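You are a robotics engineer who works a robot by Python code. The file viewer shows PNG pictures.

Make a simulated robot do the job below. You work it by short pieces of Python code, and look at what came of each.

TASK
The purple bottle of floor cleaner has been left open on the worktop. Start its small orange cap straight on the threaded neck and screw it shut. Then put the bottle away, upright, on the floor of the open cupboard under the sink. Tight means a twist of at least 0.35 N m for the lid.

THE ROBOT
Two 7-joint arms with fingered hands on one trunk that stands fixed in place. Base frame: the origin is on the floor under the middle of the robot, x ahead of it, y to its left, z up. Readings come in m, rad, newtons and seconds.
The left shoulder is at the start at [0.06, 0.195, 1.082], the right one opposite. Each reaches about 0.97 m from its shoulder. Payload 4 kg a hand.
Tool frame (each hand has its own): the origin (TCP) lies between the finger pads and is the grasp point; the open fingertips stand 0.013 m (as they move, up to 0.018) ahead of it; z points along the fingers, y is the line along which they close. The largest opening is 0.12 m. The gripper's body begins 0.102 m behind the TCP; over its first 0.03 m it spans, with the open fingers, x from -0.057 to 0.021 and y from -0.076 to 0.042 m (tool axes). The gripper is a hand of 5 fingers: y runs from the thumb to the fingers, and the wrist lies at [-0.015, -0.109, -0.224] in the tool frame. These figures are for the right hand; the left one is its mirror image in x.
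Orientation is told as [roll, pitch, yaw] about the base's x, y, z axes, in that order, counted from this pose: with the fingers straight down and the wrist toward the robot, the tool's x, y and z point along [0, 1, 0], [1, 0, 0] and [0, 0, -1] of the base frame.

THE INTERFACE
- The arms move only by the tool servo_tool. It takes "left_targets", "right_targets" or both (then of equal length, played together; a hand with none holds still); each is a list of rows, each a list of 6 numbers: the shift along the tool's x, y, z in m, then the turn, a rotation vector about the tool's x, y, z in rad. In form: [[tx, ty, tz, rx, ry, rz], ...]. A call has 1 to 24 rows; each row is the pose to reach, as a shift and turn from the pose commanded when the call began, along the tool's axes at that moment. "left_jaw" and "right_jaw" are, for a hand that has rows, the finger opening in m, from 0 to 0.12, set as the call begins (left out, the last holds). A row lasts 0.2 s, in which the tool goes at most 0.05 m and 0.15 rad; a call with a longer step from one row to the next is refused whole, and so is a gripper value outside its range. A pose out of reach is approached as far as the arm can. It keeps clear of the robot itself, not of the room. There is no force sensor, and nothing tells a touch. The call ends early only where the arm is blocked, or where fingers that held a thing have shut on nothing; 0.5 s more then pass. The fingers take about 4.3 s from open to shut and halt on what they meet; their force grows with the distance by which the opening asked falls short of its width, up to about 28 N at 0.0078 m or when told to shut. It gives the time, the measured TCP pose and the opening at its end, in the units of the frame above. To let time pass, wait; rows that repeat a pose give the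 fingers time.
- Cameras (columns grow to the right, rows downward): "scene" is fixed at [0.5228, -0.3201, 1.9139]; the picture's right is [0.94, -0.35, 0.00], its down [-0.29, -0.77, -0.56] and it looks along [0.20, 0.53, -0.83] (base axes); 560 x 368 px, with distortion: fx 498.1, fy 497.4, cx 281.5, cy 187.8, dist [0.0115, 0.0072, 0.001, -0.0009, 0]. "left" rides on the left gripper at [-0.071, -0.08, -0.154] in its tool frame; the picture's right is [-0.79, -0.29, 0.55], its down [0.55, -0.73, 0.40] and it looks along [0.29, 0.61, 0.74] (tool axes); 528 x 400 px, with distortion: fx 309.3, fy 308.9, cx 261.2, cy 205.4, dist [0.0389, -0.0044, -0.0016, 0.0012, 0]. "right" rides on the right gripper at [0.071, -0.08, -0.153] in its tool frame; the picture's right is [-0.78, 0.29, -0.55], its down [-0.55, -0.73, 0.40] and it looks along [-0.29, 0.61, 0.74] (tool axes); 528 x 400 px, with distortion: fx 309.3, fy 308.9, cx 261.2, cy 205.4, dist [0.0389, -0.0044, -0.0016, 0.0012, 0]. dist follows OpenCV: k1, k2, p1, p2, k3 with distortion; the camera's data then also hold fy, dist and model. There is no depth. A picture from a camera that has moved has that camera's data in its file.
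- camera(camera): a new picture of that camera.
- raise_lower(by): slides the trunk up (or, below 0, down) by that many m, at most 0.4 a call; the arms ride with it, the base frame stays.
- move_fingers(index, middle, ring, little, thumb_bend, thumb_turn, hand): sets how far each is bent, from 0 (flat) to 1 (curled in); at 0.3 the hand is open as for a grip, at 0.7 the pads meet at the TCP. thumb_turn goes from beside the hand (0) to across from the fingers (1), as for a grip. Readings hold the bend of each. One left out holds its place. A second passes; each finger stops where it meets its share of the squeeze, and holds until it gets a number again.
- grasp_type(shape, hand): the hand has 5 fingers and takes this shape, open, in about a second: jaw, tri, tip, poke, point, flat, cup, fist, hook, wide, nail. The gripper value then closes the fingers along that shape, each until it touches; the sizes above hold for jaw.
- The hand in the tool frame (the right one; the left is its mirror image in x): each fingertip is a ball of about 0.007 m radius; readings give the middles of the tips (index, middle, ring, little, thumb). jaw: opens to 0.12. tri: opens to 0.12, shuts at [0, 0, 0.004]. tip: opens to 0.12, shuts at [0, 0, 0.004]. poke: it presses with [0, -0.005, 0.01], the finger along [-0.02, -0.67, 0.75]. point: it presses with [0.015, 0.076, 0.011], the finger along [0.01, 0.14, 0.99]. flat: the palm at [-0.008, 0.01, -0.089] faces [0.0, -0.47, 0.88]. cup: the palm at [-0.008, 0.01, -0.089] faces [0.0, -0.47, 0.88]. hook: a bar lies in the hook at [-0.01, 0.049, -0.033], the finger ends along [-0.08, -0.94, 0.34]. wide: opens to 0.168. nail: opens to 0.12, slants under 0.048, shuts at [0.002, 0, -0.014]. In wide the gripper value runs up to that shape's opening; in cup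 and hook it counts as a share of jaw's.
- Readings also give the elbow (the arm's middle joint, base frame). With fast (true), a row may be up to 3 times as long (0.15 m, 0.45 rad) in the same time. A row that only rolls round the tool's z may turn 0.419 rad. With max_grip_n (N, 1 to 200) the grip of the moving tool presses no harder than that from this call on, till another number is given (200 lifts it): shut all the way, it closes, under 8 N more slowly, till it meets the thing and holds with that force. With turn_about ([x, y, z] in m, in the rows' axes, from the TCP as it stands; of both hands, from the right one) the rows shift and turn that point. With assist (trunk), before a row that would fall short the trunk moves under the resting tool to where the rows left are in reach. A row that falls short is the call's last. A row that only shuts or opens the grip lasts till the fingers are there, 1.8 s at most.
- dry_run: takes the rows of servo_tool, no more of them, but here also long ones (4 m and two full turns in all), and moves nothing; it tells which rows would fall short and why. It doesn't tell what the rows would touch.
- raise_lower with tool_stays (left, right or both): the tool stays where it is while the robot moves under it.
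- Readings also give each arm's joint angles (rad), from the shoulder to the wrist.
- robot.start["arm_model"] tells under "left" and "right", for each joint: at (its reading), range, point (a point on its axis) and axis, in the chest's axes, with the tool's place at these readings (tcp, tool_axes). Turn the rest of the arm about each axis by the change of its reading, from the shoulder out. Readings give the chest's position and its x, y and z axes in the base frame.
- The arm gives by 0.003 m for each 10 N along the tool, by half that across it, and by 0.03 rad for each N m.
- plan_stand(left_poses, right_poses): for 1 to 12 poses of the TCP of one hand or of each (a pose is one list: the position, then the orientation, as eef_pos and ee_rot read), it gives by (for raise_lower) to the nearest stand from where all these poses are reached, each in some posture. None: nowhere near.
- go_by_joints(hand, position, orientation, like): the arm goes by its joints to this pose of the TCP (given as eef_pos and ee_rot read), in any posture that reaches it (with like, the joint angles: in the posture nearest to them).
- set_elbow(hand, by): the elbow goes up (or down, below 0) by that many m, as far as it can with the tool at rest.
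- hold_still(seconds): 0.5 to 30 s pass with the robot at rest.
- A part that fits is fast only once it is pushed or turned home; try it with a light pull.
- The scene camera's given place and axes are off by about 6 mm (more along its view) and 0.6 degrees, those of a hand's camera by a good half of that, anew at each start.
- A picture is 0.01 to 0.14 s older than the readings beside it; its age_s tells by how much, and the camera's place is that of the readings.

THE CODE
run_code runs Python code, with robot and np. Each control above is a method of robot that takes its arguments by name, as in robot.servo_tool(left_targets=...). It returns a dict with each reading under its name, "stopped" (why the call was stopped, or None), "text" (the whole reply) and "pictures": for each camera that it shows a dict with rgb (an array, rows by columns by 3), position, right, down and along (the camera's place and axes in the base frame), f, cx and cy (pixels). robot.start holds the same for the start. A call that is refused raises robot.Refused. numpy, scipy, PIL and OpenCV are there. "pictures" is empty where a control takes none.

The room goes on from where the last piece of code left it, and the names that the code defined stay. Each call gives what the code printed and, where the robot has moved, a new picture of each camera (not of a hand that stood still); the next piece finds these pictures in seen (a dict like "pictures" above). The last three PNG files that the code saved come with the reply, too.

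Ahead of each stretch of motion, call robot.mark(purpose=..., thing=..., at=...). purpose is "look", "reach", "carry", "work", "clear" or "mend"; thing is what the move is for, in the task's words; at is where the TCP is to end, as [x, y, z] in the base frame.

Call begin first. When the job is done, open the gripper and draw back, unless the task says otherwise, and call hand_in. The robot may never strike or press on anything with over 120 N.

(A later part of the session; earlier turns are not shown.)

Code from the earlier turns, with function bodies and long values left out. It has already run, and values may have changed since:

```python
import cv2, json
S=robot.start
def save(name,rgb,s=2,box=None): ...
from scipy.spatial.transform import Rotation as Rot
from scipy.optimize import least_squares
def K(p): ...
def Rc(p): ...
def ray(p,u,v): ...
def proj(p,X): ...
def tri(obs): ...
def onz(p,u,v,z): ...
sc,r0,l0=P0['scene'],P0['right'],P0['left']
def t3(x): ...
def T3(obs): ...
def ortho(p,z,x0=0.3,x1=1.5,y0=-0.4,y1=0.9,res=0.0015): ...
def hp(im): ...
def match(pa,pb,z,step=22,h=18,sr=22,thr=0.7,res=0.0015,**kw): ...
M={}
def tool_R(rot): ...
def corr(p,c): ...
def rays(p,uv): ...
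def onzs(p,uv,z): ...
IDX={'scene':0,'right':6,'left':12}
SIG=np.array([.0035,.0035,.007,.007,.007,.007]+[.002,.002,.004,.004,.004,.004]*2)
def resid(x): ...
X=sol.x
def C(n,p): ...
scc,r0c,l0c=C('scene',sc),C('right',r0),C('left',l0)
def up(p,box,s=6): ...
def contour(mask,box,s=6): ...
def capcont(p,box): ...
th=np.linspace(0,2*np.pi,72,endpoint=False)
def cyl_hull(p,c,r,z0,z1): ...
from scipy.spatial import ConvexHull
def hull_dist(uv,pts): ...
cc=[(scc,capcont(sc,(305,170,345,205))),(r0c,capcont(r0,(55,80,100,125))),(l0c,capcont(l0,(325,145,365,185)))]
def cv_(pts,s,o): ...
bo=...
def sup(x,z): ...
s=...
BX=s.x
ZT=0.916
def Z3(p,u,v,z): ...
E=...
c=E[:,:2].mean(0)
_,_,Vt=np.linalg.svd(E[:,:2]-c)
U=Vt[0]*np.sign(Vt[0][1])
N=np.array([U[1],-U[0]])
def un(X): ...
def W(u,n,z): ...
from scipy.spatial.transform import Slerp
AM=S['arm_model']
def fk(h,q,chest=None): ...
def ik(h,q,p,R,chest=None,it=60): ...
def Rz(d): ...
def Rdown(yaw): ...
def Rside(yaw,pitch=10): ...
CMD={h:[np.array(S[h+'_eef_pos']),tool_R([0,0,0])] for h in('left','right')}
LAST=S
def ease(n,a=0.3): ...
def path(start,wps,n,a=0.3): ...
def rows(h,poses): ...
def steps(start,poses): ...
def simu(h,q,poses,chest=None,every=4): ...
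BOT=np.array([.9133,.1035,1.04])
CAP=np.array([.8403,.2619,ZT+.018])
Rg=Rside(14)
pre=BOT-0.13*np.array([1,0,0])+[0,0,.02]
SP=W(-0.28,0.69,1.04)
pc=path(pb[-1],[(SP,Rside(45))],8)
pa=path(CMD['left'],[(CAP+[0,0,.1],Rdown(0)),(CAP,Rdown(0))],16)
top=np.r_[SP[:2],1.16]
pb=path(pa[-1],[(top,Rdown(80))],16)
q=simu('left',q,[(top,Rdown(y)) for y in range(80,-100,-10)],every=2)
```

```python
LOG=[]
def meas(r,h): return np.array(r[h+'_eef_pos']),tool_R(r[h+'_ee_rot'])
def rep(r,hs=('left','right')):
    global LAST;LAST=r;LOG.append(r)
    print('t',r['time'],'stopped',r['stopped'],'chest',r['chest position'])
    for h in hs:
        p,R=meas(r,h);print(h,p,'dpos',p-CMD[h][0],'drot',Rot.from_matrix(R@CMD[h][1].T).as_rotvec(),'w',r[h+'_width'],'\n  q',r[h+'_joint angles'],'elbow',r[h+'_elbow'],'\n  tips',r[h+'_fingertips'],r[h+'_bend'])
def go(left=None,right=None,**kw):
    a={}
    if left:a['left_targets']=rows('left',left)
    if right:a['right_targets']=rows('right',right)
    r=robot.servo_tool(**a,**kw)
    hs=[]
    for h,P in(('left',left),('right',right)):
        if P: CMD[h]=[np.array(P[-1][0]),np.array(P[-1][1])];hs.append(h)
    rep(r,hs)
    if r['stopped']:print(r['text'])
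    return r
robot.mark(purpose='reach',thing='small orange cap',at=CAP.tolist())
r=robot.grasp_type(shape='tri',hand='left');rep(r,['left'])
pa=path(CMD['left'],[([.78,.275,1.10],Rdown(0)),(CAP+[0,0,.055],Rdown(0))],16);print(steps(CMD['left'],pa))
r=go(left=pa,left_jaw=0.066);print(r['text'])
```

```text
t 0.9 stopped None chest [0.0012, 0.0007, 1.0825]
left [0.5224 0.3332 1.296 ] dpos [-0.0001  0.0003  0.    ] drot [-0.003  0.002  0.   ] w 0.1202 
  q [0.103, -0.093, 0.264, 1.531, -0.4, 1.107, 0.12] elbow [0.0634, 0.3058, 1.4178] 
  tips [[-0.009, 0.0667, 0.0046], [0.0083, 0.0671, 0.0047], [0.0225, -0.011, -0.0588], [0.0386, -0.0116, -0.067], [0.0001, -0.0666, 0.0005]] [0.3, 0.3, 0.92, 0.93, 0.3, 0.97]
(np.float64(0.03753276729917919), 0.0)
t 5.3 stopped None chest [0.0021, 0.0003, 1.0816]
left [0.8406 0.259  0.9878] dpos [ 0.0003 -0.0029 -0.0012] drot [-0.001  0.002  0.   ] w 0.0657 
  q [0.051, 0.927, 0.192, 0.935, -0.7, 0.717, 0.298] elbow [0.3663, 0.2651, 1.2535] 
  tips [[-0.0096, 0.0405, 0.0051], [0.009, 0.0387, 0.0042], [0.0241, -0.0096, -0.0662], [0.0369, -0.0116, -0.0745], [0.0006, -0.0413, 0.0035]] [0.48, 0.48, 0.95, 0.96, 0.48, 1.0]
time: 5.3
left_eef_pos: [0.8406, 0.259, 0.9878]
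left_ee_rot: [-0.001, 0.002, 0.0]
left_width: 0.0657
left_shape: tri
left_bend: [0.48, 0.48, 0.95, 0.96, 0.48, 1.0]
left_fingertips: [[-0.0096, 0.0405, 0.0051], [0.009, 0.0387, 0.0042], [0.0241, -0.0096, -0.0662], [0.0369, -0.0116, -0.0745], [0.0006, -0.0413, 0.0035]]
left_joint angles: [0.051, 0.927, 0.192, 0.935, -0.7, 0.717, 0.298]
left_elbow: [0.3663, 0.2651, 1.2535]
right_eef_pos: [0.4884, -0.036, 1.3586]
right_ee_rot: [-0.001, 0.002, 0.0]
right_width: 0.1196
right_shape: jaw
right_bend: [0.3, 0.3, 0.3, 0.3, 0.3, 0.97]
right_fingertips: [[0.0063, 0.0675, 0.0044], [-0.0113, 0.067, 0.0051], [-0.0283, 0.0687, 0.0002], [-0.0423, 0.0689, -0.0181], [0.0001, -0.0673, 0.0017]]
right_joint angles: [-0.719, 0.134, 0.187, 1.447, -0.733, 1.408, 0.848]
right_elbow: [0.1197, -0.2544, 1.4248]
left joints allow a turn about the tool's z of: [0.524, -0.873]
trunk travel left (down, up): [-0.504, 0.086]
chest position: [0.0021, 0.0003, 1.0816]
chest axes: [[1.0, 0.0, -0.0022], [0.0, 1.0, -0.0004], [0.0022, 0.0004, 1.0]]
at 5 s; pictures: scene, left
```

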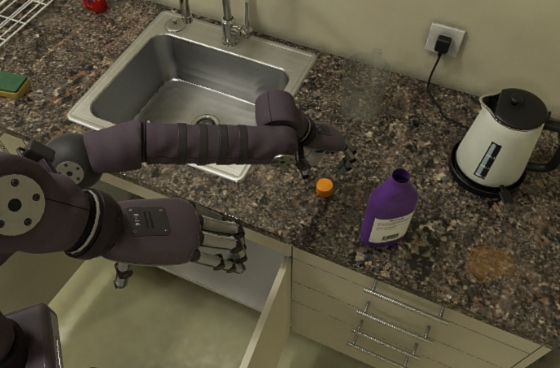

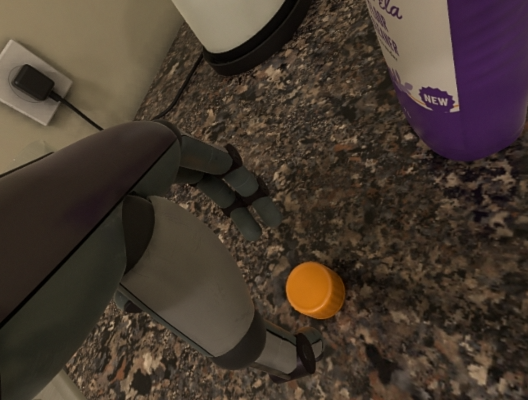

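```python
l1=seen['left'];sc1=seen['scene']
PIC={'s0':('scene',sc),'r0':('right',r0),'l0':('left',l0),'l1':('left',l1)}
PR=[('s0','r0',M['sr']),('s0','l0',M['sl']),('r0','l0',M['rl'])]
def addpair(a,b,**kw):
    m=match(C(*PIC[a]),C(*PIC[b]),ZT,**kw);print(a,b,len(m))
    if len(m)>4:PR.append((a,b,m))
for a in('s0','r0','l0'):addpair('l1',a,sr=12)
def bundle():
    global X,CAM,ZT
    keys=list(PIC);n=len(keys)
    def cams(x): return {k:corr(PIC[k][1],x[IDX[PIC[k][0]]:IDX[PIC[k][0]]+6]+(x[19+6*i:25+6*i] if PIC[k][0]!='scene' else 0)) for i,k in enumerate(keys)}
    D=[(a,b,np.array([k[0] for k in m]),np.array([k[1] for k in m])) for a,b,m in PR]
    def f(x):
        c=cams(x);out=[x[:18]/SIG,x[19:]/np.tile([.0006]*3+[.001]*3,n)]
        for a,b,ua,ub in D: out.append((proj(c[b],onzs(c[a],ua,x[18]))-ub).ravel()/0.6)
        return np.concatenate(out)
    s=least_squares(f,np.r_[X[:19],np.zeros(6*n)],loss='soft_l1',f_scale=2,x_scale=0.003)
    X=s.x;CAM=cams(X);ZT=X[18];print(X[:18].reshape(3,6),ZT,np.std(s.fun[18+6*n:])*.6);print(X[19:].reshape(-1,6));print(np.sqrt(np.diag(np.linalg.inv(s.jac.T@s.jac)))[:19])
bundle()
cc=[(CAM['s0'],capcont(sc,(305,170,345,205))),(CAM['r0'],capcont(r0,(55,80,100,125))),(CAM['l0'],capcont(l0,(325,145,365,185))),(CAM['l1'],capcont(l1,(275,250,355,330)))]
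s=least_squares(lambda x:np.concatenate([hull_dist(cyl_hull(p,x[:2],x[2],x[3],x[4]),c) for p,c in cc]),[.84,.262,.02,.916,.938],x_scale=.001)
print('cap',s.x,s.fun.std());CAPFIT=s.x
print('neck top',T3([(CAM['s0'],1203,526),(CAM['r0'],605,185)]))
save('a.png',l1['rgb'],3)
```

```text
l1 s0 48
l1 r0 38
l1 l0 68
[[ 0.0034  0.0109 -0.0003  0.0033  0.0051 -0.0073]
 [ 0.0015 -0.0007 -0.0046 -0.0024 -0.0012  0.0072]
 [-0.0013  0.0024  0.0034 -0.0035 -0.001  -0.0012]] 0.9060675824541763 0.27345020967327754
[[-0.     -0.      0.     -0.     -0.      0.    ]
 [ 0.0001 -0.0001 -0.0001 -0.0001 -0.0001  0.0003]
 [-0.0001  0.0003  0.0003 -0.0001  0.0011  0.0001]
 [-0.     -0.0001 -0.0002 -0.0001 -0.0012 -0.0002]]
[0.0026 0.0023 0.0028 0.0014 0.0023 0.0018 0.0018 0.0016 0.0027 0.0017
 0.0018 0.0021 0.0017 0.0018 0.0027 0.0017 0.0014 0.0019 0.0027]
cap [0.8463 0.2643 0.019  0.9075 0.9302] 0.4738604057052826
neck top (array([0.9199, 0.1041, 1.1397]), [[-0.0, 0.4], [-0.1, -0.4]])
at 5 s; pictures: a.png
```

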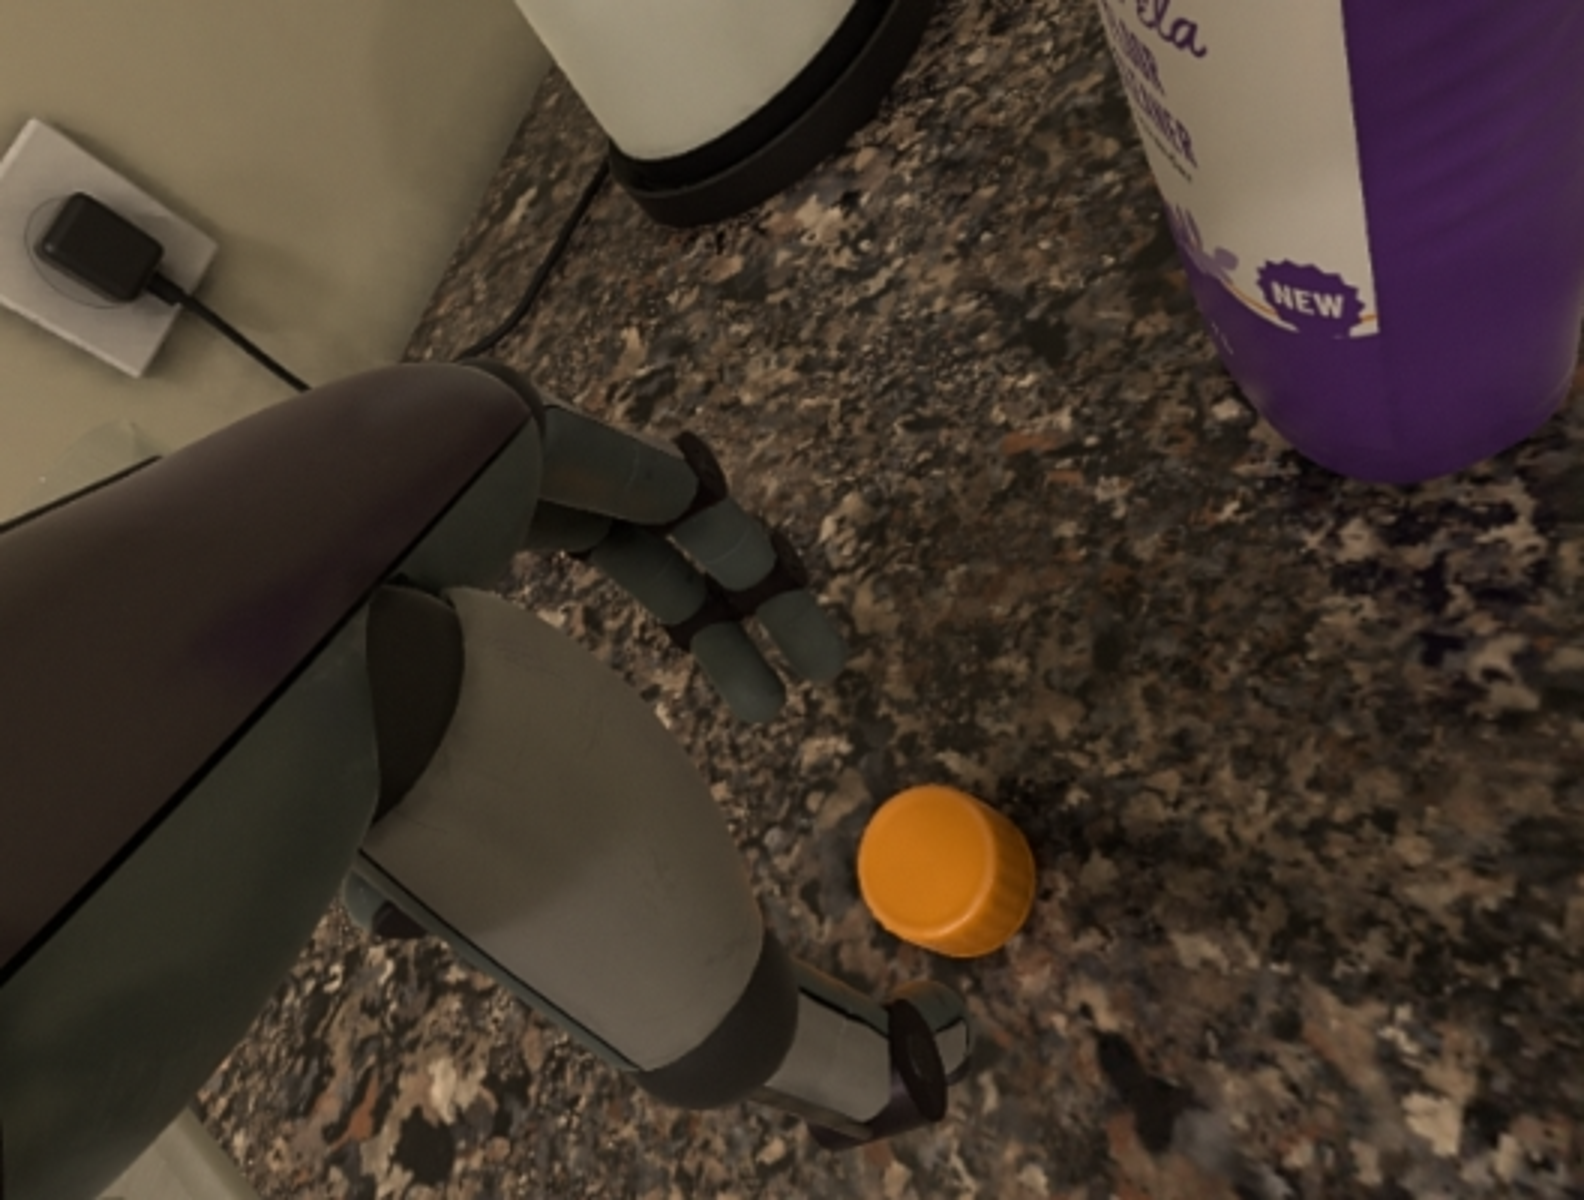

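```python
def overlay(name,p,r,h,box,s=8,extra=()):
    im=np.clip(up(p,box,s),0,255).astype('u1');im=(255*(im/255.)**0.65).astype('u1');T,R=meas(r,h)
    for t in r[h+'_fingertips']:
        w=R@t+T;u,v=(proj(p,w)[0]-box[:2]+.5)*s;dd=np.linalg.norm(w-p['position'])
        cv2.circle(im,(int(u),int(v)),int(0.007/dd*p['f']*s),(255,0,0),1)
    for e in extra: cv2.polylines(im,[((proj(p,e)-box[:2]+.5)*s).astype('i4')],True,(0,255,0),1)
    save(name,im,1)
def circ(c,r,z): return np.c_[c[0]+r*np.cos(th),c[1]+r*np.sin(th),np.full(72,z)]
overlay('a.png',CAM['l1'],LAST,'left',(210,170,370,390),5,[circ(CAPFIT,.019,CAPFIT[3]),circ(CAPFIT,.019,CAPFIT[4])])
overlay('b.png',C('scene',sc1),LAST,'left',(280,120,380,210),10)
overlay('c.png',CAM['r0'],S,'right',(230,150,350,240),8)
```

```text
at 5 s; pictures: a.png, b.png, c.png
```

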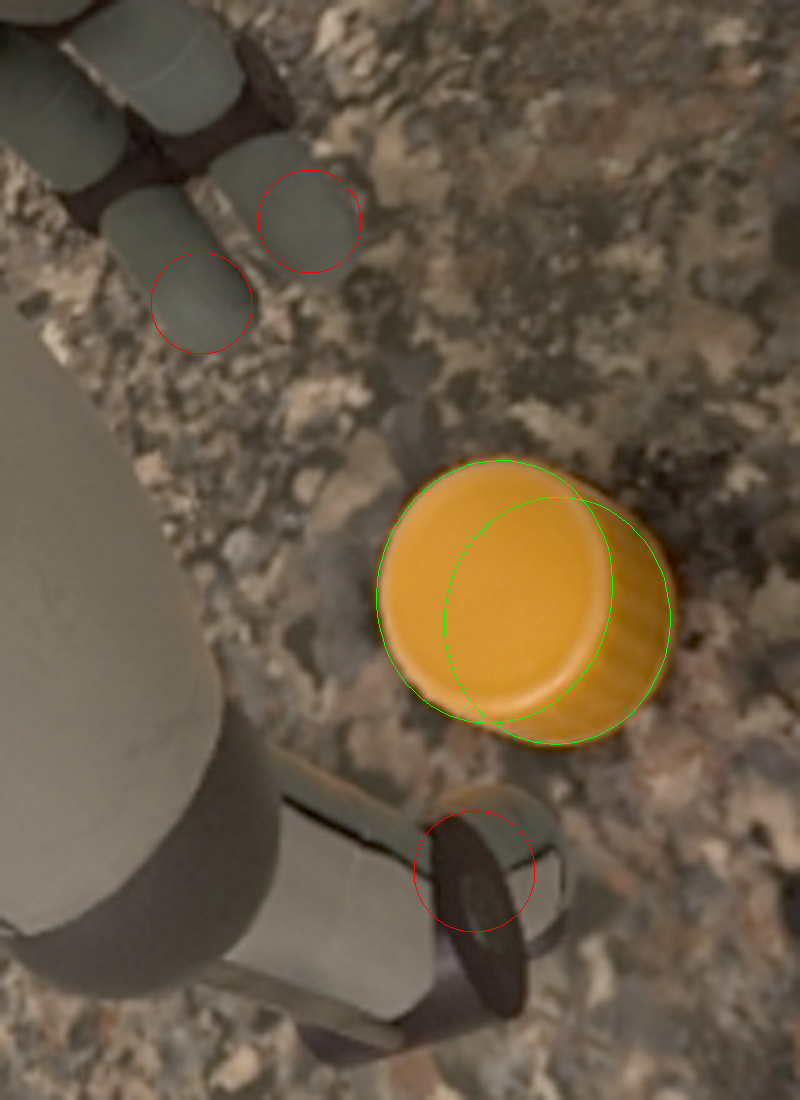

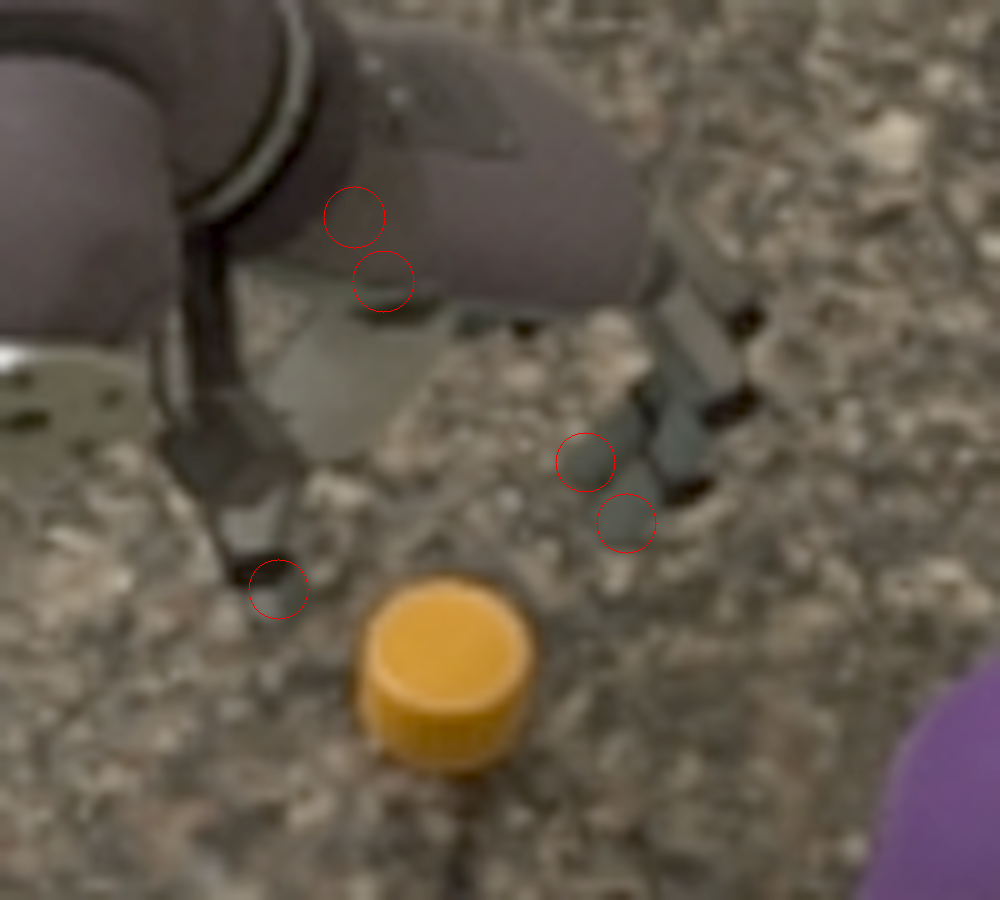

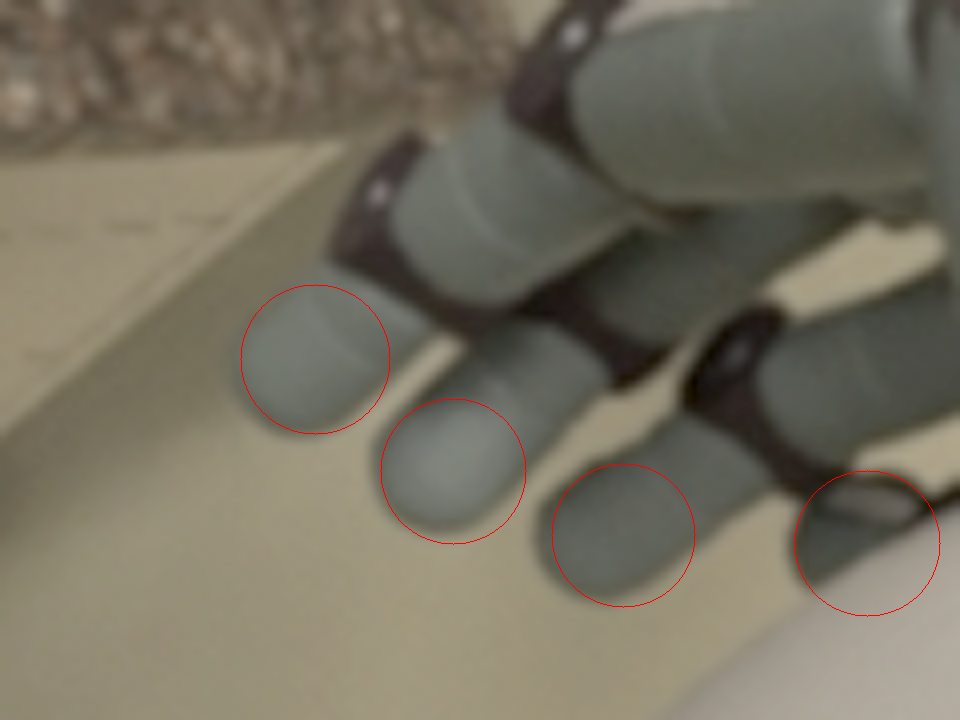

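```python
CAP=np.array([.8460,.2640,.9240])
CMD['left'][0]=meas(LAST,'left')[0]
robot.mark(purpose='reach',thing='small orange cap',at=CAP.tolist())
pa=path(CMD['left'],[(CAP+[0,0,.025],Rdown(0)),(CAP,Rdown(0))],6)
r=go(left=pa,left_jaw=0.056)
l2=robot.camera(camera='left')['pictures']['left'];PIC['l2']=('left',l2);r_l2=r
c=capcont(l2,(240,230,350,340));p=C('left',l2)
s=least_squares(lambda x:hull_dist(cyl_hull(p,x[:2],.019,.9070,.930),c),[.846,.264],x_scale=.001,loss='cauchy');print(s.x)
if np.linalg.norm(s.x-meas(r,'left')[0][:2])<0.003 and not r['stopped']:
    r=go(left=[pa[-1]],left_jaw=0.0)
```

```text
t 7.2 stopped None chest [0.0021, 0.0003, 1.082]
left [0.8446 0.2658 0.9259] dpos [-0.0014  0.0018  0.0019] drot [-0.001  0.002  0.   ] w 0.0561 
  q [0.091, 0.997, 0.182, 0.974, -0.75, 0.607, 0.342] elbow [0.3757, 0.2687, 1.227] 
  tips [[-0.009, 0.0352, 0.0051], [0.0089, 0.0351, 0.0055], [0.0241, -0.0096, -0.0662], [0.0372, -0.0116, -0.072], [0.0005, -0.0359, 0.0039]] [0.51, 0.51, 0.95, 0.96, 0.51, 1.0]
[0.8474 0.2645]
at 7 s; pictures: scene, left
```

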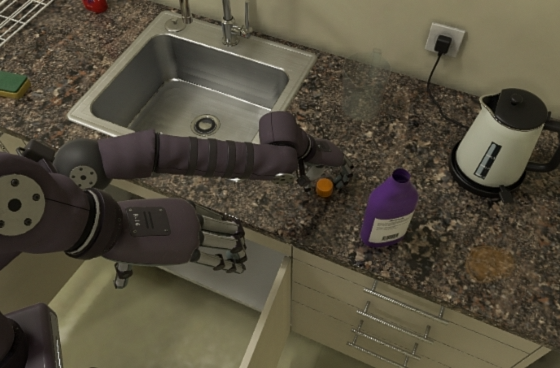

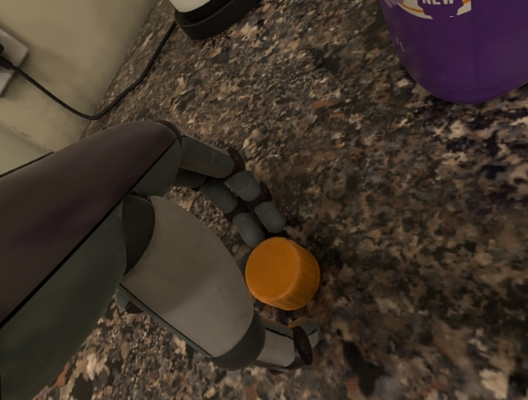

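```python
for a in('s0','l0','l1'):addpair('l2',a,sr=10,step=16,h=14)
bundle()
def capcont(p,box,t=75):
    im=up(p,box);v=im[...,0]-im[...,2]; return contour(v>t,box)[::3]
cc=[(CAM['s0'],capcont(sc,(305,170,345,205))),(CAM['r0'],capcont(r0,(55,80,100,125))),(CAM['l0'],capcont(l0,(325,145,365,185))),(CAM['l1'],capcont(l1,(275,250,355,330),65)),(CAM['l2'],capcont(l2,(230,225,335,325),55))]
s=least_squares(lambda x:np.concatenate([hull_dist(cyl_hull(p,x[:2],x[2],x[3],x[4]),c) for p,c in cc]),[.84,.262,.02,.916,.938],x_scale=.001)
print('cap',s.x,s.fun.std());CAPFIT=s.x
overlay('a.png',CAM['l2'],LAST,'left',(210,170,370,390),5,[circ(CAPFIT,.019,CAPFIT[3]),circ(CAPFIT,.019,CAPFIT[4])])
overlay('b.png',C('scene',seen['scene']),LAST,'left',(280,130,380,220),10)
T,R=meas(LAST,'left');print(R.T@(np.array(l2['position'])-T),l2['position'],seen['left']['position'])
```

```text
l2 s0 86
l2 l0 134
l2 l1 130
[[ 0.0031  0.0105 -0.0001  0.0033  0.0048 -0.0069]
 [ 0.0016 -0.0008 -0.0046 -0.0028 -0.0013  0.0072]
 [-0.0011  0.0024  0.0034 -0.0036 -0.0007 -0.0008]] 0.9067354106067059 0.4107476987094746
[[-0.     -0.      0.     -0.     -0.     -0.    ]
 [ 0.0001 -0.0001 -0.0001 -0.0002 -0.0001  0.0003]
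 [-0.0002  0.0002  0.0004 -0.0003  0.0012  0.    ]
 [-0.0005 -0.0004 -0.0004 -0.0002 -0.0011 -0.0004]
 [ 0.0005  0.0005  0.0001  0.0003 -0.0001  0.0003]]
[0.0025 0.0022 0.0027 0.0013 0.002  0.0017 0.0018 0.0016 0.0026 0.0016
 0.0017 0.0021 0.0017 0.0018 0.0027 0.0014 0.0012 0.0017 0.0025]
cap [0.8469 0.2643 0.0194 0.9076 0.9292] 0.41463977037391964
[-0.0707 -0.0791 -0.156 ] [0.7658 0.1953 1.0821] [0.7658 0.1953 1.0821]
at 7 s; pictures: a.png, b.png
```

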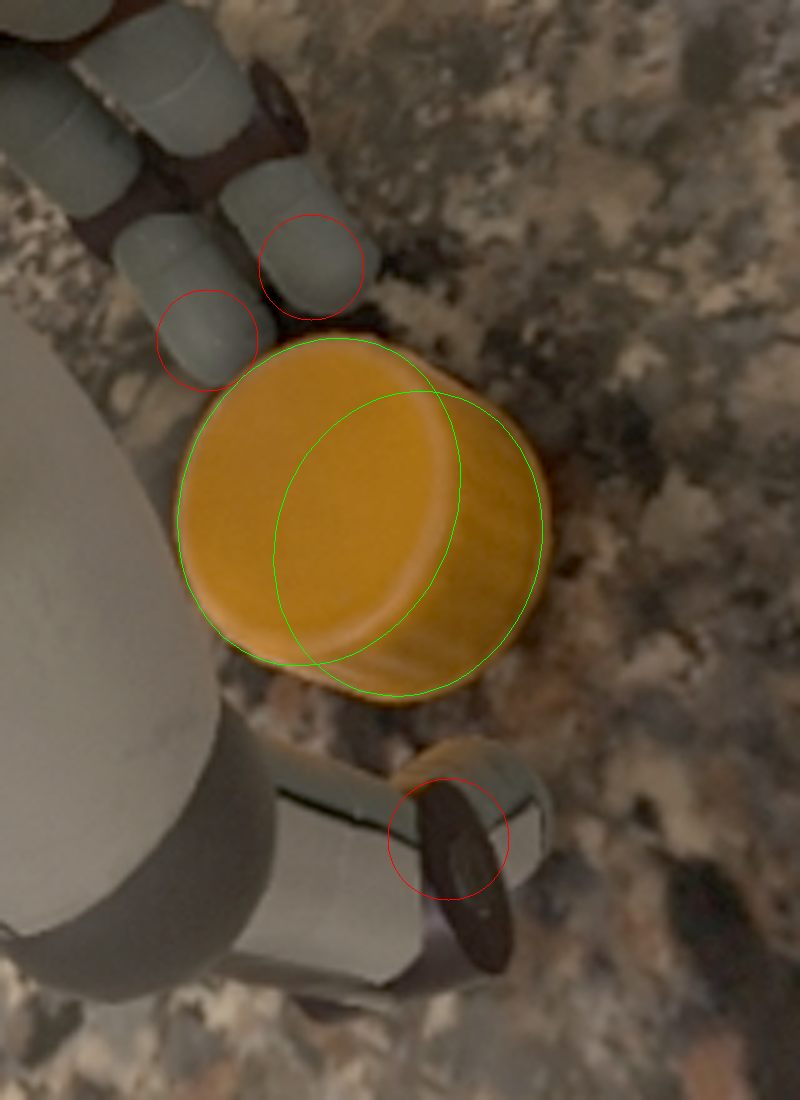

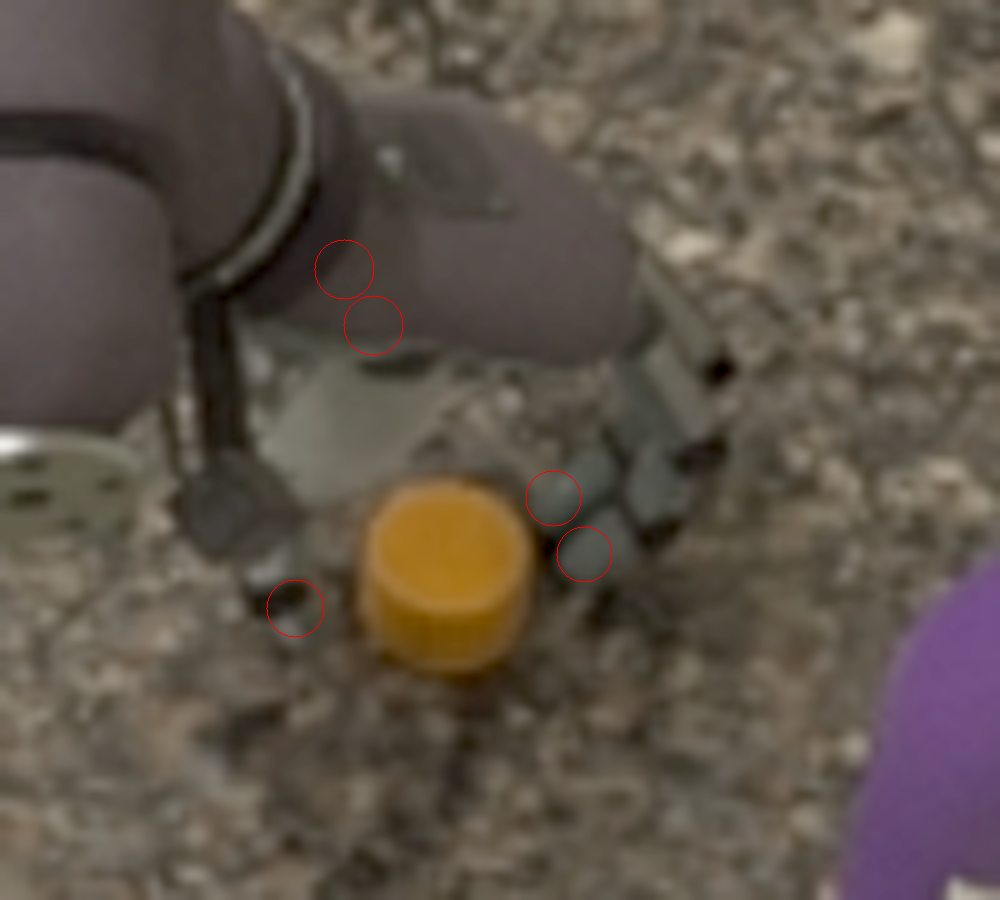

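```python
g=(CMD['left'][0]+[.001,-.0013,-.001],Rdown(0))
r=go(left=[g,g],left_jaw=0.0)
l3=robot.camera(camera='left')['pictures']['left']
overlay('a.png',C('left',l3),LAST,'left',(210,170,370,390),5,[circ(CAPFIT,.0194,CAPFIT[3]),circ(CAPFIT,.0194,CAPFIT[4])])
print(r['text'])
```

```text
t 8.2 stopped None chest [0.0021, 0.0003, 1.082]
left [0.8457 0.2646 0.924 ] dpos [-0.0013  0.0019  0.001 ] drot [-0.001  0.002  0.   ] w 0.0339 
  q [0.091, 1.002, 0.182, 0.969, -0.75, 0.607, 0.34] elbow [0.3771, 0.2675, 1.2233] 
  tips [[-0.0089, 0.0216, 0.005], [0.0092, 0.0196, 0.0063], [0.0241, -0.0096, -0.0662], [0.0372, -0.0116, -0.072], [-0.0002, -0.0302, 0.0039]] [0.6, 0.61, 0.95, 0.96, 0.56, 1.0]
time: 8.2
left_eef_pos: [0.8457, 0.2646, 0.924]
left_ee_rot: [-0.001, 0.002, 0.0]
left_width: 0.0339
left_shape: tri
left_bend: [0.6, 0.61, 0.95, 0.96, 0.56, 1.0]
left_fingertips: [[-0.0089, 0.0216, 0.005], [0.0092, 0.0196, 0.0063], [0.0241, -0.0096, -0.0662], [0.0372, -0.0116, -0.072], [-0.0002, -0.0302, 0.0039]]
left_joint angles: [0.091, 1.002, 0.182, 0.969, -0.75, 0.607, 0.34]
left_elbow: [0.3771, 0.2675, 1.2233]
right_eef_pos: [0.4885, -0.036, 1.3586]
right_ee_rot: [-0.001, 0.002, 0.0]
right_width: 0.1196
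right_shape: jaw
right_bend: [0.3, 0.3, 0.3, 0.3, 0.3, 0.97]
right_fingertips: [[0.0063, 0.0675, 0.0044], [-0.0113, 0.067, 0.0051], [-0.0283, 0.0687, 0.0002], [-0.0423, 0.0689, -0.0181], [0.0001, -0.0673, 0.0017]]
right_joint angles: [-0.719, 0.133, 0.187, 1.449, -0.733, 1.407, 0.848]
right_elbow: [0.1161, -0.2564, 1.4255]
left joints allow a turn about the tool's z of: [0.524, -1.047]
trunk travel left (down, up): [-0.504, 0.086]
chest position: [0.0021, 0.0003, 1.082]
chest axes: [[1.0, 0.0, -0.0022], [0.0, 1.0, -0.0004], [0.0022, 0.0004, 1.0]]
at 8 s; pictures: scene, left, a.png
```

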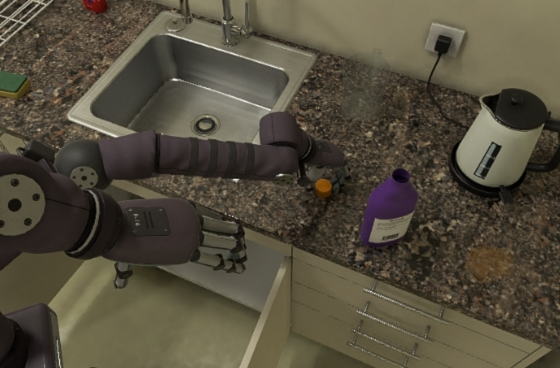

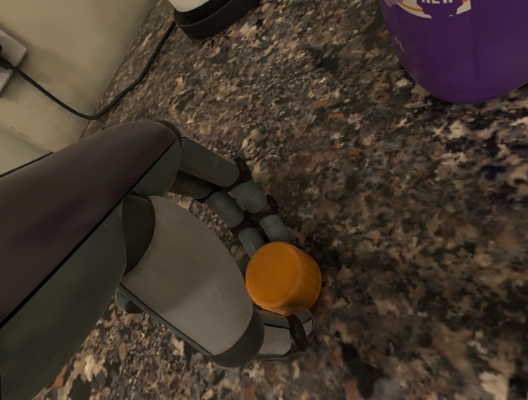

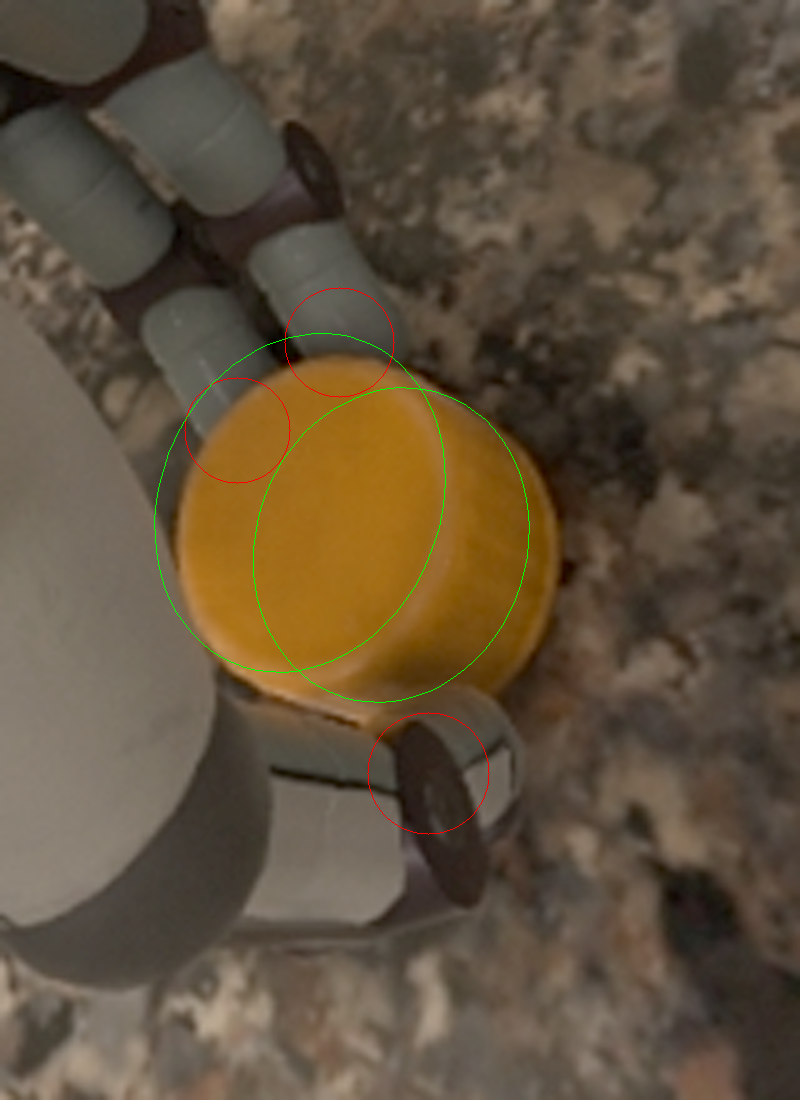

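```python
scc,r0c,l0c=CAM['s0'],CAM['r0'],CAM['l0']
NK=T3([(scc,1203,526),(r0c,605,185)])[0];print(NK)
def purple(p,box,t=8):
    im=cv2.GaussianBlur(up(p,box),(0,0),3);return contour(im[...,2]-im[...,1]>t,box)[::6]
c1=purple(l1,(360,0,528,180),16);c1=c1[(c1[:,1]>100)&(c1[:,0]<526)&~((c1[:,1]<118)&(c1[:,0]>405))]
c2=purple(l2,(360,0,528,130),14);c2=c2[(c2[:,1]>30)&(c2[:,0]<526)]
bo2=[(scc,bo[0][1]),(r0c,bo[1][1]),(l0c,bo[2][1]),(CAM['l1'],c1[::4]),(CAM['l2'],c2[::4])]
def body(x):
    lo=np.array(x[:6]);lo[2:4]*=x[6]
    return np.r_[sup(lo,ZT),sup(x[:6],ZT+.008),sup(x[:6],1.09)]
s=least_squares(lambda x:np.concatenate([hull_dist(proj(p,body(x)),c) for p,c in bo2]+[(x[:2]-NK[:2])/0.001]),[.92,.104,.05,.03,0,2.3,.9],x_scale=[.001]*4+[.02,.1,.02],loss='soft_l1')
print('bottle',s.x,np.degrees(s.x[4]),s.fun.std()); BX=s.x
E=np.array([Z3(l0c,1422,20,ZT),Z3(l0c,1290,520,ZT),Z3(l0c,1222,800,ZT),Z3(l0c,1130,1190,ZT),Z3(scc,880,722,ZT),Z3(scc,1650,1030,ZT),Z3(scc,20,385,ZT)]);print(E[:,:2]@N)
print('sink',un(Z3(scc,712,545,ZT+.01)),'floor corner',un(T3([(r0c,127,768),(l0c,1322,845)])[0]))
BOT=np.r_[NK[:2],1.03]
ch=LAST['chest position']
for yaw in (12,14,16,18):
    w=BOT+Rside(yaw)@[-0.015,-0.109,-0.224];print(yaw,np.linalg.norm(w-np.array(ch)-AM['right']['point'][1]))
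    rp=Rot.from_matrix(Rside(yaw)@tool_R([0,0,0]).T).as_euler('xyz')
    print(robot.plan_stand(right_poses=[np.r_[BOT,rp].tolist()])['text'])
Rg=Rside(16);pre=BOT+[-.125,-.005,.025]
for q0 in ([-.7,.9,0.1,1.3,.5,-1.2,.3],[-.3,1,.6,1.3,.2,-1.2,.3],[0,1.2,1,1.3,0,-1.2,.3]):
    q,e=ik('right',q0,pre,Rg,ch);print(q,e,fk('right',q,ch)[2][3])
    qa=np.array(LAST['right_joint angles'])
    for t in np.linspace(0,1,7):
        P,R,pts,_=fk('right',qa+(q-qa)*t,ch);print('   ',P,pts[3],pts[5])
```

```text
[0.9199 0.1042 1.1402]
code6:32: RuntimeWarning: divide by zero encountered in power
  u=a*np.sign(np.cos(th))*np.abs(np.cos(th))**(2/n);v=b*np.sign(np.sin(th))*np.abs(np.sin(th))**(2/n)
code6:32: RuntimeWarning: invalid value encountered in multiply
  u=a*np.sign(np.cos(th))*np.abs(np.cos(th))**(2/n);v=b*np.sign(np.sin(th))*np.abs(np.sin(th))**(2/n)
Traceback (most recent call last):
  File "code15", line 12, in <module>
    s=least_squares(lambda x:np.concatenate([hull_dist(proj(p,body(x)),c) for p,c in bo2]+[(x[:2]-NK[:2])/0.001]),[.92,.104,.05,.03,0,2.3,.9],x_scale=[.001]*4+[.02,.1,.02],loss='soft_l1')
  File "code15", line 12, in <lambda>
    s=least_squares(lambda x:np.concatenate([hull_dist(proj(p,body(x)),c) for p,c in bo2]+[(x[:2]-NK[:2])/0.001]),[.92,.104,.05,.03,0,2.3,.9],x_scale=[.001]*4+[.02,.1,.02],loss='soft_l1')
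                                             ~~~~~~~~~^^^^^^^^^^^^^^^^^^^
  File "code6", line 17, in hull_dist
    e=ConvexHull(uv).equations; return (pts@e[:,:2].T+e[:,2]).max(1)
      ~~~~~~~~~~^^^^
ValueError: Points cannot contain NaN
at 8 s; pictures: none, as the robot has not moved
```

```python
c1=cv_([(1100,10),(1140,130),(1180,250),(1225,365),(1270,430),(1330,470),(1400,484),(1470,470),(1530,438),(1570,390)],3,(0,0))
bo2=[(scc,bo[0][1]),(r0c,bo[1][1]),(l0c,bo[2][1]),(CAM['l1'],c1)]
def body(x):
    lo=np.array(x[:6]);lo[2:4]*=x[6]
    return np.r_[sup(lo,ZT),sup(x[:6],ZT+.008),sup(x[:6],1.05)]
s=least_squares(lambda x:np.concatenate([hull_dist(proj(p,body(x)),c) for p,c in bo2]+[(x[:2]-NK[:2])/0.001]),[.92,.104,.05,.03,0,2.3,.9],x_scale=[.001]*4+[.02,.1,.02],loss='soft_l1',bounds=([.9,.08,.03,.02,-1,1.8,.7],[.94,.13,.07,.05,1,4,1]))
print('bottle',s.x,np.degrees(s.x[4]),s.fun.std()); BX=s.x
E=np.array([Z3(l0c,1422,20,ZT),Z3(l0c,1290,520,ZT),Z3(l0c,1222,800,ZT),Z3(l0c,1130,1190,ZT),Z3(scc,880,722,ZT),Z3(scc,1650,1030,ZT),Z3(scc,20,385,ZT)]);print(E[:,:2]@N)
print('sink',un(Z3(scc,712,545,ZT+.01)),'floor corner',un(T3([(r0c,127,768),(l0c,1322,845)])[0]))
BOT=np.r_[NK[:2],1.03]
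ch=LAST['chest position']
def rpy(R): return Rot.from_matrix(R@tool_R([0,0,0]).T).as_euler('xyz')
for yaw in (12,14,16,18):
    w=BOT+Rside(yaw)@[-0.015,-0.109,-0.224];print(yaw,np.linalg.norm(w-np.array(ch)-AM['right']['point'][1]))
    print(robot.plan_stand(right_poses=[np.r_[BOT,rpy(Rside(yaw))].tolist()])['text'])
Rg=Rside(16);pre=BOT+[-.125,-.005,.025]
for q0 in ([-.7,.9,0.1,1.3,.5,-1.2,.3],[-.3,1,.6,1.3,.2,-1.2,.3],[0,1.2,1,1.3,0,-1.2,.3]):
    q,e=ik('right',q0,pre,Rg,ch);print(q,e,fk('right',q,ch)[2][3])
    qa=np.array(LAST['right_joint angles'])
    for t in np.linspace(0,1,7):
        P,R,pts,_=fk('right',qa+(q-qa)*t,ch);print('   ',P,pts[3],pts[5])
```

```text
bottle [ 0.9199  0.1039  0.0512  0.0321 -0.1369  2.3482  0.9108] -7.843467761306475 0.44769803309716943
[0.631  0.6297 0.6283 0.6278 0.6284 0.6259 0.6284]
sink [-0.2143  0.7161  0.9167] floor corner [-0.3671  0.6904  0.1437]
12 0.7154238825897512
by: None
14 0.70952059334837
by: None
16 0.7039022367781089
by: None
18 0.6985826124880987
by: None
[-0.4749  1.0929  0.2391  1.2117  1.0283 -1.2621  0.3104] 8.082457526265745e-05 [ 0.3499 -0.0904  1.2587]
    [ 0.4856 -0.0354  1.36  ] [ 0.1187 -0.2567  1.4264] [ 0.377  -0.0504  1.5837]
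    [0.5299 0.1143 1.3184] [ 0.1628 -0.221   1.4206] [ 0.4408 -0.0062  1.5174]
    [0.5715 0.2297 1.307 ] [ 0.2066 -0.1877  1.4052] [0.4922 0.0332 1.4381]
    [0.6371 0.2869 1.3035] [ 0.2487 -0.1576  1.3804] [0.5288 0.0674 1.3501]
    [0.7228 0.2757 1.27  ] [ 0.2875 -0.1311  1.3471] [0.5501 0.0966 1.2582]
    [0.791  0.2043 1.183 ] [ 0.3217 -0.1087  1.3061] [0.5567 0.1212 1.1667]
    [0.7948 0.0991 1.055 ] [ 0.3499 -0.0904  1.2587] [0.5506 0.142  1.0791]
[-0.2216  1.1742  0.6858  1.2517  0.7176 -1.4494  0.1625] 7.297003894453769e-05 [ 0.3836 -0.1412  1.2185]
    [ 0.4856 -0.0354  1.36  ] [ 0.1187 -0.2567  1.4264] [ 0.377  -0.0504  1.5837]
    [0.5321 0.126  1.3191] [ 0.168  -0.2204  1.4191] [0.4387 0.0043 1.5154]
    [0.5675 0.25   1.3083] [ 0.2189 -0.1905  1.3994] [0.4904 0.0484 1.4327]
    [0.6261 0.3095 1.3111] [ 0.2685 -0.1678  1.3681] [0.5282 0.0825 1.3414]
    [0.7123 0.2933 1.2854] [ 0.3142 -0.1525  1.3264] [0.5499 0.1081 1.2479]
    [0.7875 0.2121 1.197 ] [ 0.3533 -0.1439  1.2759] [0.5564 0.1273 1.1588]
    [0.7948 0.0991 1.055 ] [ 0.3836 -0.1412  1.2185] [0.5506 0.142  1.0791]
[-0.0519  1.3075  1.0191  1.2975  0.4482 -1.5717 -0.0017] 2.401446335532361e-05 [ 0.404  -0.1729  1.168 ]
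    [ 0.4856 -0.0354  1.36  ] [ 0.1187 -0.2567  1.4264] [ 0.377  -0.0504  1.5837]
    [0.5334 0.1379 1.3127] [ 0.1748 -0.2171  1.4171] [0.4389 0.0174 1.5092]
    [0.5611 0.2718 1.2949] [ 0.2333 -0.188   1.3917] [0.4905 0.0678 1.4193]
    [0.6104 0.3361 1.3002] [ 0.2896 -0.17    1.3518] [0.527  0.1025 1.3232]
    [0.6958 0.3166 1.2844] [ 0.3391 -0.1627  1.2993] [0.5469 0.1245 1.2298]
    [0.7796 0.2245 1.202 ] [ 0.3782 -0.1645  1.237 ] [0.5529 0.137  1.1468]
    [0.7948 0.0991 1.055 ] [ 0.404  -0.1729  1.168 ] [0.5506 0.1421 1.0791]
at 8 s; pictures: scene
```

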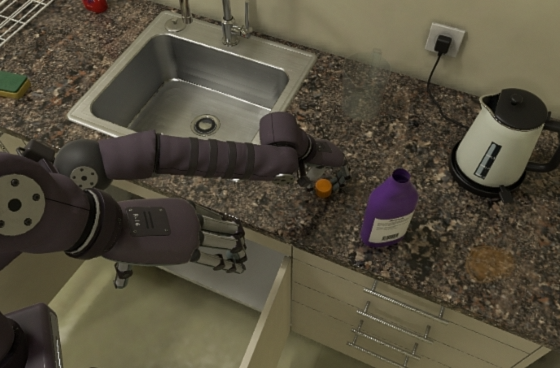

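```python
for yaw in (14,16,18,20,24):
    print(yaw,robot.dry_run(right_targets=rows('right',[(BOT,Rside(yaw))]))['text'].split('\n')[0][-150:],robot.plan_stand(right_poses=[np.r_[BOT,rpy(Rside(yaw))].tolist()])['text'])
qa=np.array(LAST['right_joint angles'])
Rg=Rside(18);pre=BOT+[-.125,-.012,.025]
qb,e=ik('right',[-.5,1,.3,1.3,.6,-1.2,.3],pre,Rg,ch);print(qb,fk('right',qb,ch)[2][3])
tt=np.linspace(0,1,25)
def qpath(x): return qa+np.outer(tt,qb-qa)+np.outer(np.sin(np.pi*tt),x[:7])+np.outer(np.sin(2*np.pi*tt),x[7:])
def cost(x):
    Q=qpath(x);F=[fk('right',q,ch) for q in Q];P=np.array([f[0] for f in F]);Rr=Rot.from_matrix([f[1] for f in F])
    return np.r_[np.diff(Q,axis=0).ravel()*0.12,np.diff(P,axis=0).ravel()*2,(Rr[1:]*Rr[:-1].inv()).as_rotvec().ravel()*.2]
s=least_squares(cost,np.zeros(14));Q=qpath(s.x)
FP=[fk('right',q,ch) for q in Q]
for q,f in list(zip(Q,FP))[::3]:print(np.round(q,2),f[0],np.round(f[2][3],2),np.round(f[2][5],2))
off=CMD['right'][0]-FP[0][0]
wps=[(f[0]+off*(1-t),f[1]) for f,t in zip(FP,tt)][1:]
pr=path(CMD['right'],wps,24,0.2);print(steps(CMD['right'],pr))
simu('right',qa,pr,ch,3)
print(robot.dry_run(right_targets=rows('right',pr))['text'])
print(robot.dry_run(right_targets=rows('right',pr[1:]+[(BOT,Rg)]))['text'])
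```

```text
14 every row is in reach by: None
16 every row is in reach by: None
18 every row is in reach by: None
20 every row is in reach by: None
24 every row is in reach by: 0.0
[-0.3774  1.075   0.3664  1.2736  0.919  -1.2845  0.2953] [ 0.3594 -0.1171  1.2566]
[-0.72  0.13  0.19  1.45 -0.73  1.41  0.85] [ 0.4856 -0.0354  1.36  ] [ 0.12 -0.26  1.43] [ 0.38 -0.05  1.58]
[-0.64  0.1   0.08  1.55 -0.52  1.05  0.8 ] [ 0.5333 -0.0235  1.3172] [ 0.12 -0.27  1.42] [ 0.42 -0.1   1.53]
[-0.56  0.1   0.01  1.67 -0.3   0.69  0.73] [ 0.575  -0.0077  1.2817] [ 0.12 -0.28  1.42] [ 0.46 -0.14  1.46]
[-0.48  0.15 -0.    1.78 -0.05  0.31  0.64] [0.6135 0.0141 1.2464] [ 0.14 -0.27  1.42] [ 0.48 -0.15  1.37]
[-0.41  0.25  0.04  1.87  0.21 -0.07  0.53] [0.6523 0.0328 1.2061] [ 0.17 -0.26  1.41] [ 0.48 -0.13  1.29]
[-0.36  0.4   0.11  1.88  0.45 -0.43  0.43] [0.6922 0.0455 1.1629] [ 0.22 -0.24  1.4 ] [ 0.49 -0.09  1.21]
[-0.34  0.6   0.2   1.77  0.65 -0.76  0.36] [0.7328 0.0605 1.1262] [ 0.27 -0.21  1.37] [ 0.5  -0.03  1.16]
[-0.35  0.83  0.29  1.56  0.8  -1.03  0.31] [0.7712 0.08   1.0963] [ 0.32 -0.17  1.32] [0.52 0.05 1.12]
[-0.38  1.07  0.37  1.27  0.92 -1.28  0.3 ] [0.7948 0.0921 1.055 ] [ 0.36 -0.12  1.26] [0.55 0.13 1.08]
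(np.float64(0.024850032892166588), 0.10577624631512987)
2 [-0.65  0.12  0.15  1.51 -0.62  1.21  0.82] err 0.0000 elb [ 0.12 -0.26  1.42] wr [ 0.41 -0.08  1.55]
5 [-0.52  0.1   0.1   1.62 -0.39  0.82  0.76] err 0.0000 elb [ 0.12 -0.28  1.42] wr [ 0.45 -0.13  1.48]
8 [-0.43  0.13  0.07  1.76 -0.14  0.4   0.69] err 0.0001 elb [ 0.14 -0.28  1.42] wr [ 0.47 -0.15  1.39]
11 [-0.46  0.24 -0.02  1.9   0.01 -0.09  0.74] err 0.0000 elb [ 0.17 -0.26  1.41] wr [ 0.48 -0.13  1.29]
14 [-0.67  0.46 -0.24  1.89  0.35 -0.49  0.69] err 0.0001 elb [ 0.22 -0.19  1.4 ] wr [ 0.49 -0.08  1.2 ]
17 [-0.76  0.74 -0.3   1.69  0.76 -0.73  0.62] err 0.0000 elb [ 0.26 -0.11  1.36] wr [0.51 0.   1.14]
20 [-0.76  0.98 -0.28  1.38  1.16 -0.9   0.5 ] err 0.0000 elb [ 0.29 -0.06  1.31] wr [0.54 0.09 1.1 ]
23 [-0.74  1.08 -0.25  1.24  1.31 -1.    0.44] err 0.0000 elb [ 0.31 -0.04  1.28] wr [0.55 0.13 1.08]
every row is in reach
right fingertips at the last pose, as now bent (base frame): [[0.82, 0.031, 1.061], [0.817, 0.03, 1.044], [0.81, 0.026, 1.029], [0.791, 0.019, 1.017], [0.774, 0.157, 1.056]]
every row is in reach
right fingertips at the last pose, as now bent (base frame): [[0.945, 0.043, 1.036], [0.942, 0.042, 1.019], [0.935, 0.038, 1.004], [0.916, 0.031, 0.992], [0.9, 0.169, 1.031]]
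at 8 s; pictures: scene
```

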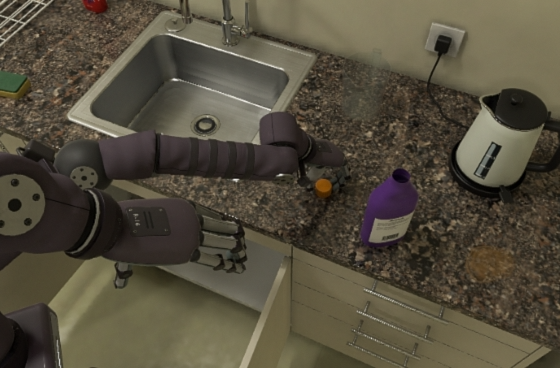

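```python
WAIT=np.array([.715,.315,1.21])
pr=path(CMD['right'],wps,22,0.22)
pl=path(CMD['left'],[(CMD['left'][0]+[0,0,.05],Rdown(0)),(WAIT,Rdown(0))],22,0.25)
print(steps(CMD['right'],pr),steps(CMD['left'],pl))
d=robot.dry_run(left_targets=rows('left',pl),right_targets=rows('right',pr))['text'];print(d)
if 'short' not in d:
    robot.mark(purpose='reach',thing='purple bottle of floor cleaner',at=BOT.tolist())
    r=go(left=pl,right=pr)
```

```text
(np.float64(0.027525320596762215), 0.11738740290551959) (np.float64(0.02017904707500525), 0.0)
every row is in reach
left fingertips at the last pose, as now bent (base frame): [[0.734, 0.307, 1.207], [0.733, 0.325, 1.206], [0.703, 0.34, 1.278], [0.702, 0.353, 1.285], [0.683, 0.316, 1.208]]
right fingertips at the last pose, as now bent (base frame): [[0.82, 0.031, 1.061], [0.817, 0.03, 1.044], [0.81, 0.026, 1.029], [0.791, 0.019, 1.017], [0.774, 0.157, 1.056]]
t 13.8 stopped None chest [0.0018, 0.0012, 1.0815]
left [0.712  0.3173 1.212 ] dpos [-0.003   0.0023  0.002 ] drot [-0.003  0.002  0.   ] w 0.0286 
  q [0.079, 0.445, 0.278, 1.105, -0.567, 1.025, 0.171] elbow [0.2444, 0.3008, 1.3668] 
  tips [[-0.0079, 0.0185, 0.0048], [0.0088, 0.0182, 0.0049], [0.0242, -0.0051, -0.0788], [0.0381, -0.0073, -0.0843], [0.0011, -0.0274, 0.0036]] [0.62, 0.63, 1.0, 1.0, 0.6, 1.0]
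right [0.792  0.0924 1.057 ] dpos [-0.0028  0.0003  0.002 ] drot [-0.001   0.     -0.0014] w 0.1197 
  q [-0.717, 1.059, -0.192, 1.264, 1.264, -1.037, 0.442] elbow [0.3103, -0.0452, 1.2876] 
  tips [[0.0063, 0.0675, 0.0044], [-0.0113, 0.067, 0.0051], [-0.0283, 0.0687, 0.0002], [-0.0423, 0.0689, -0.0181], [0.0001, -0.0673, 0.0017]] [0.3, 0.3, 0.3, 0.3, 0.3, 0.97]
at 14 s; pictures: scene, right, left
```

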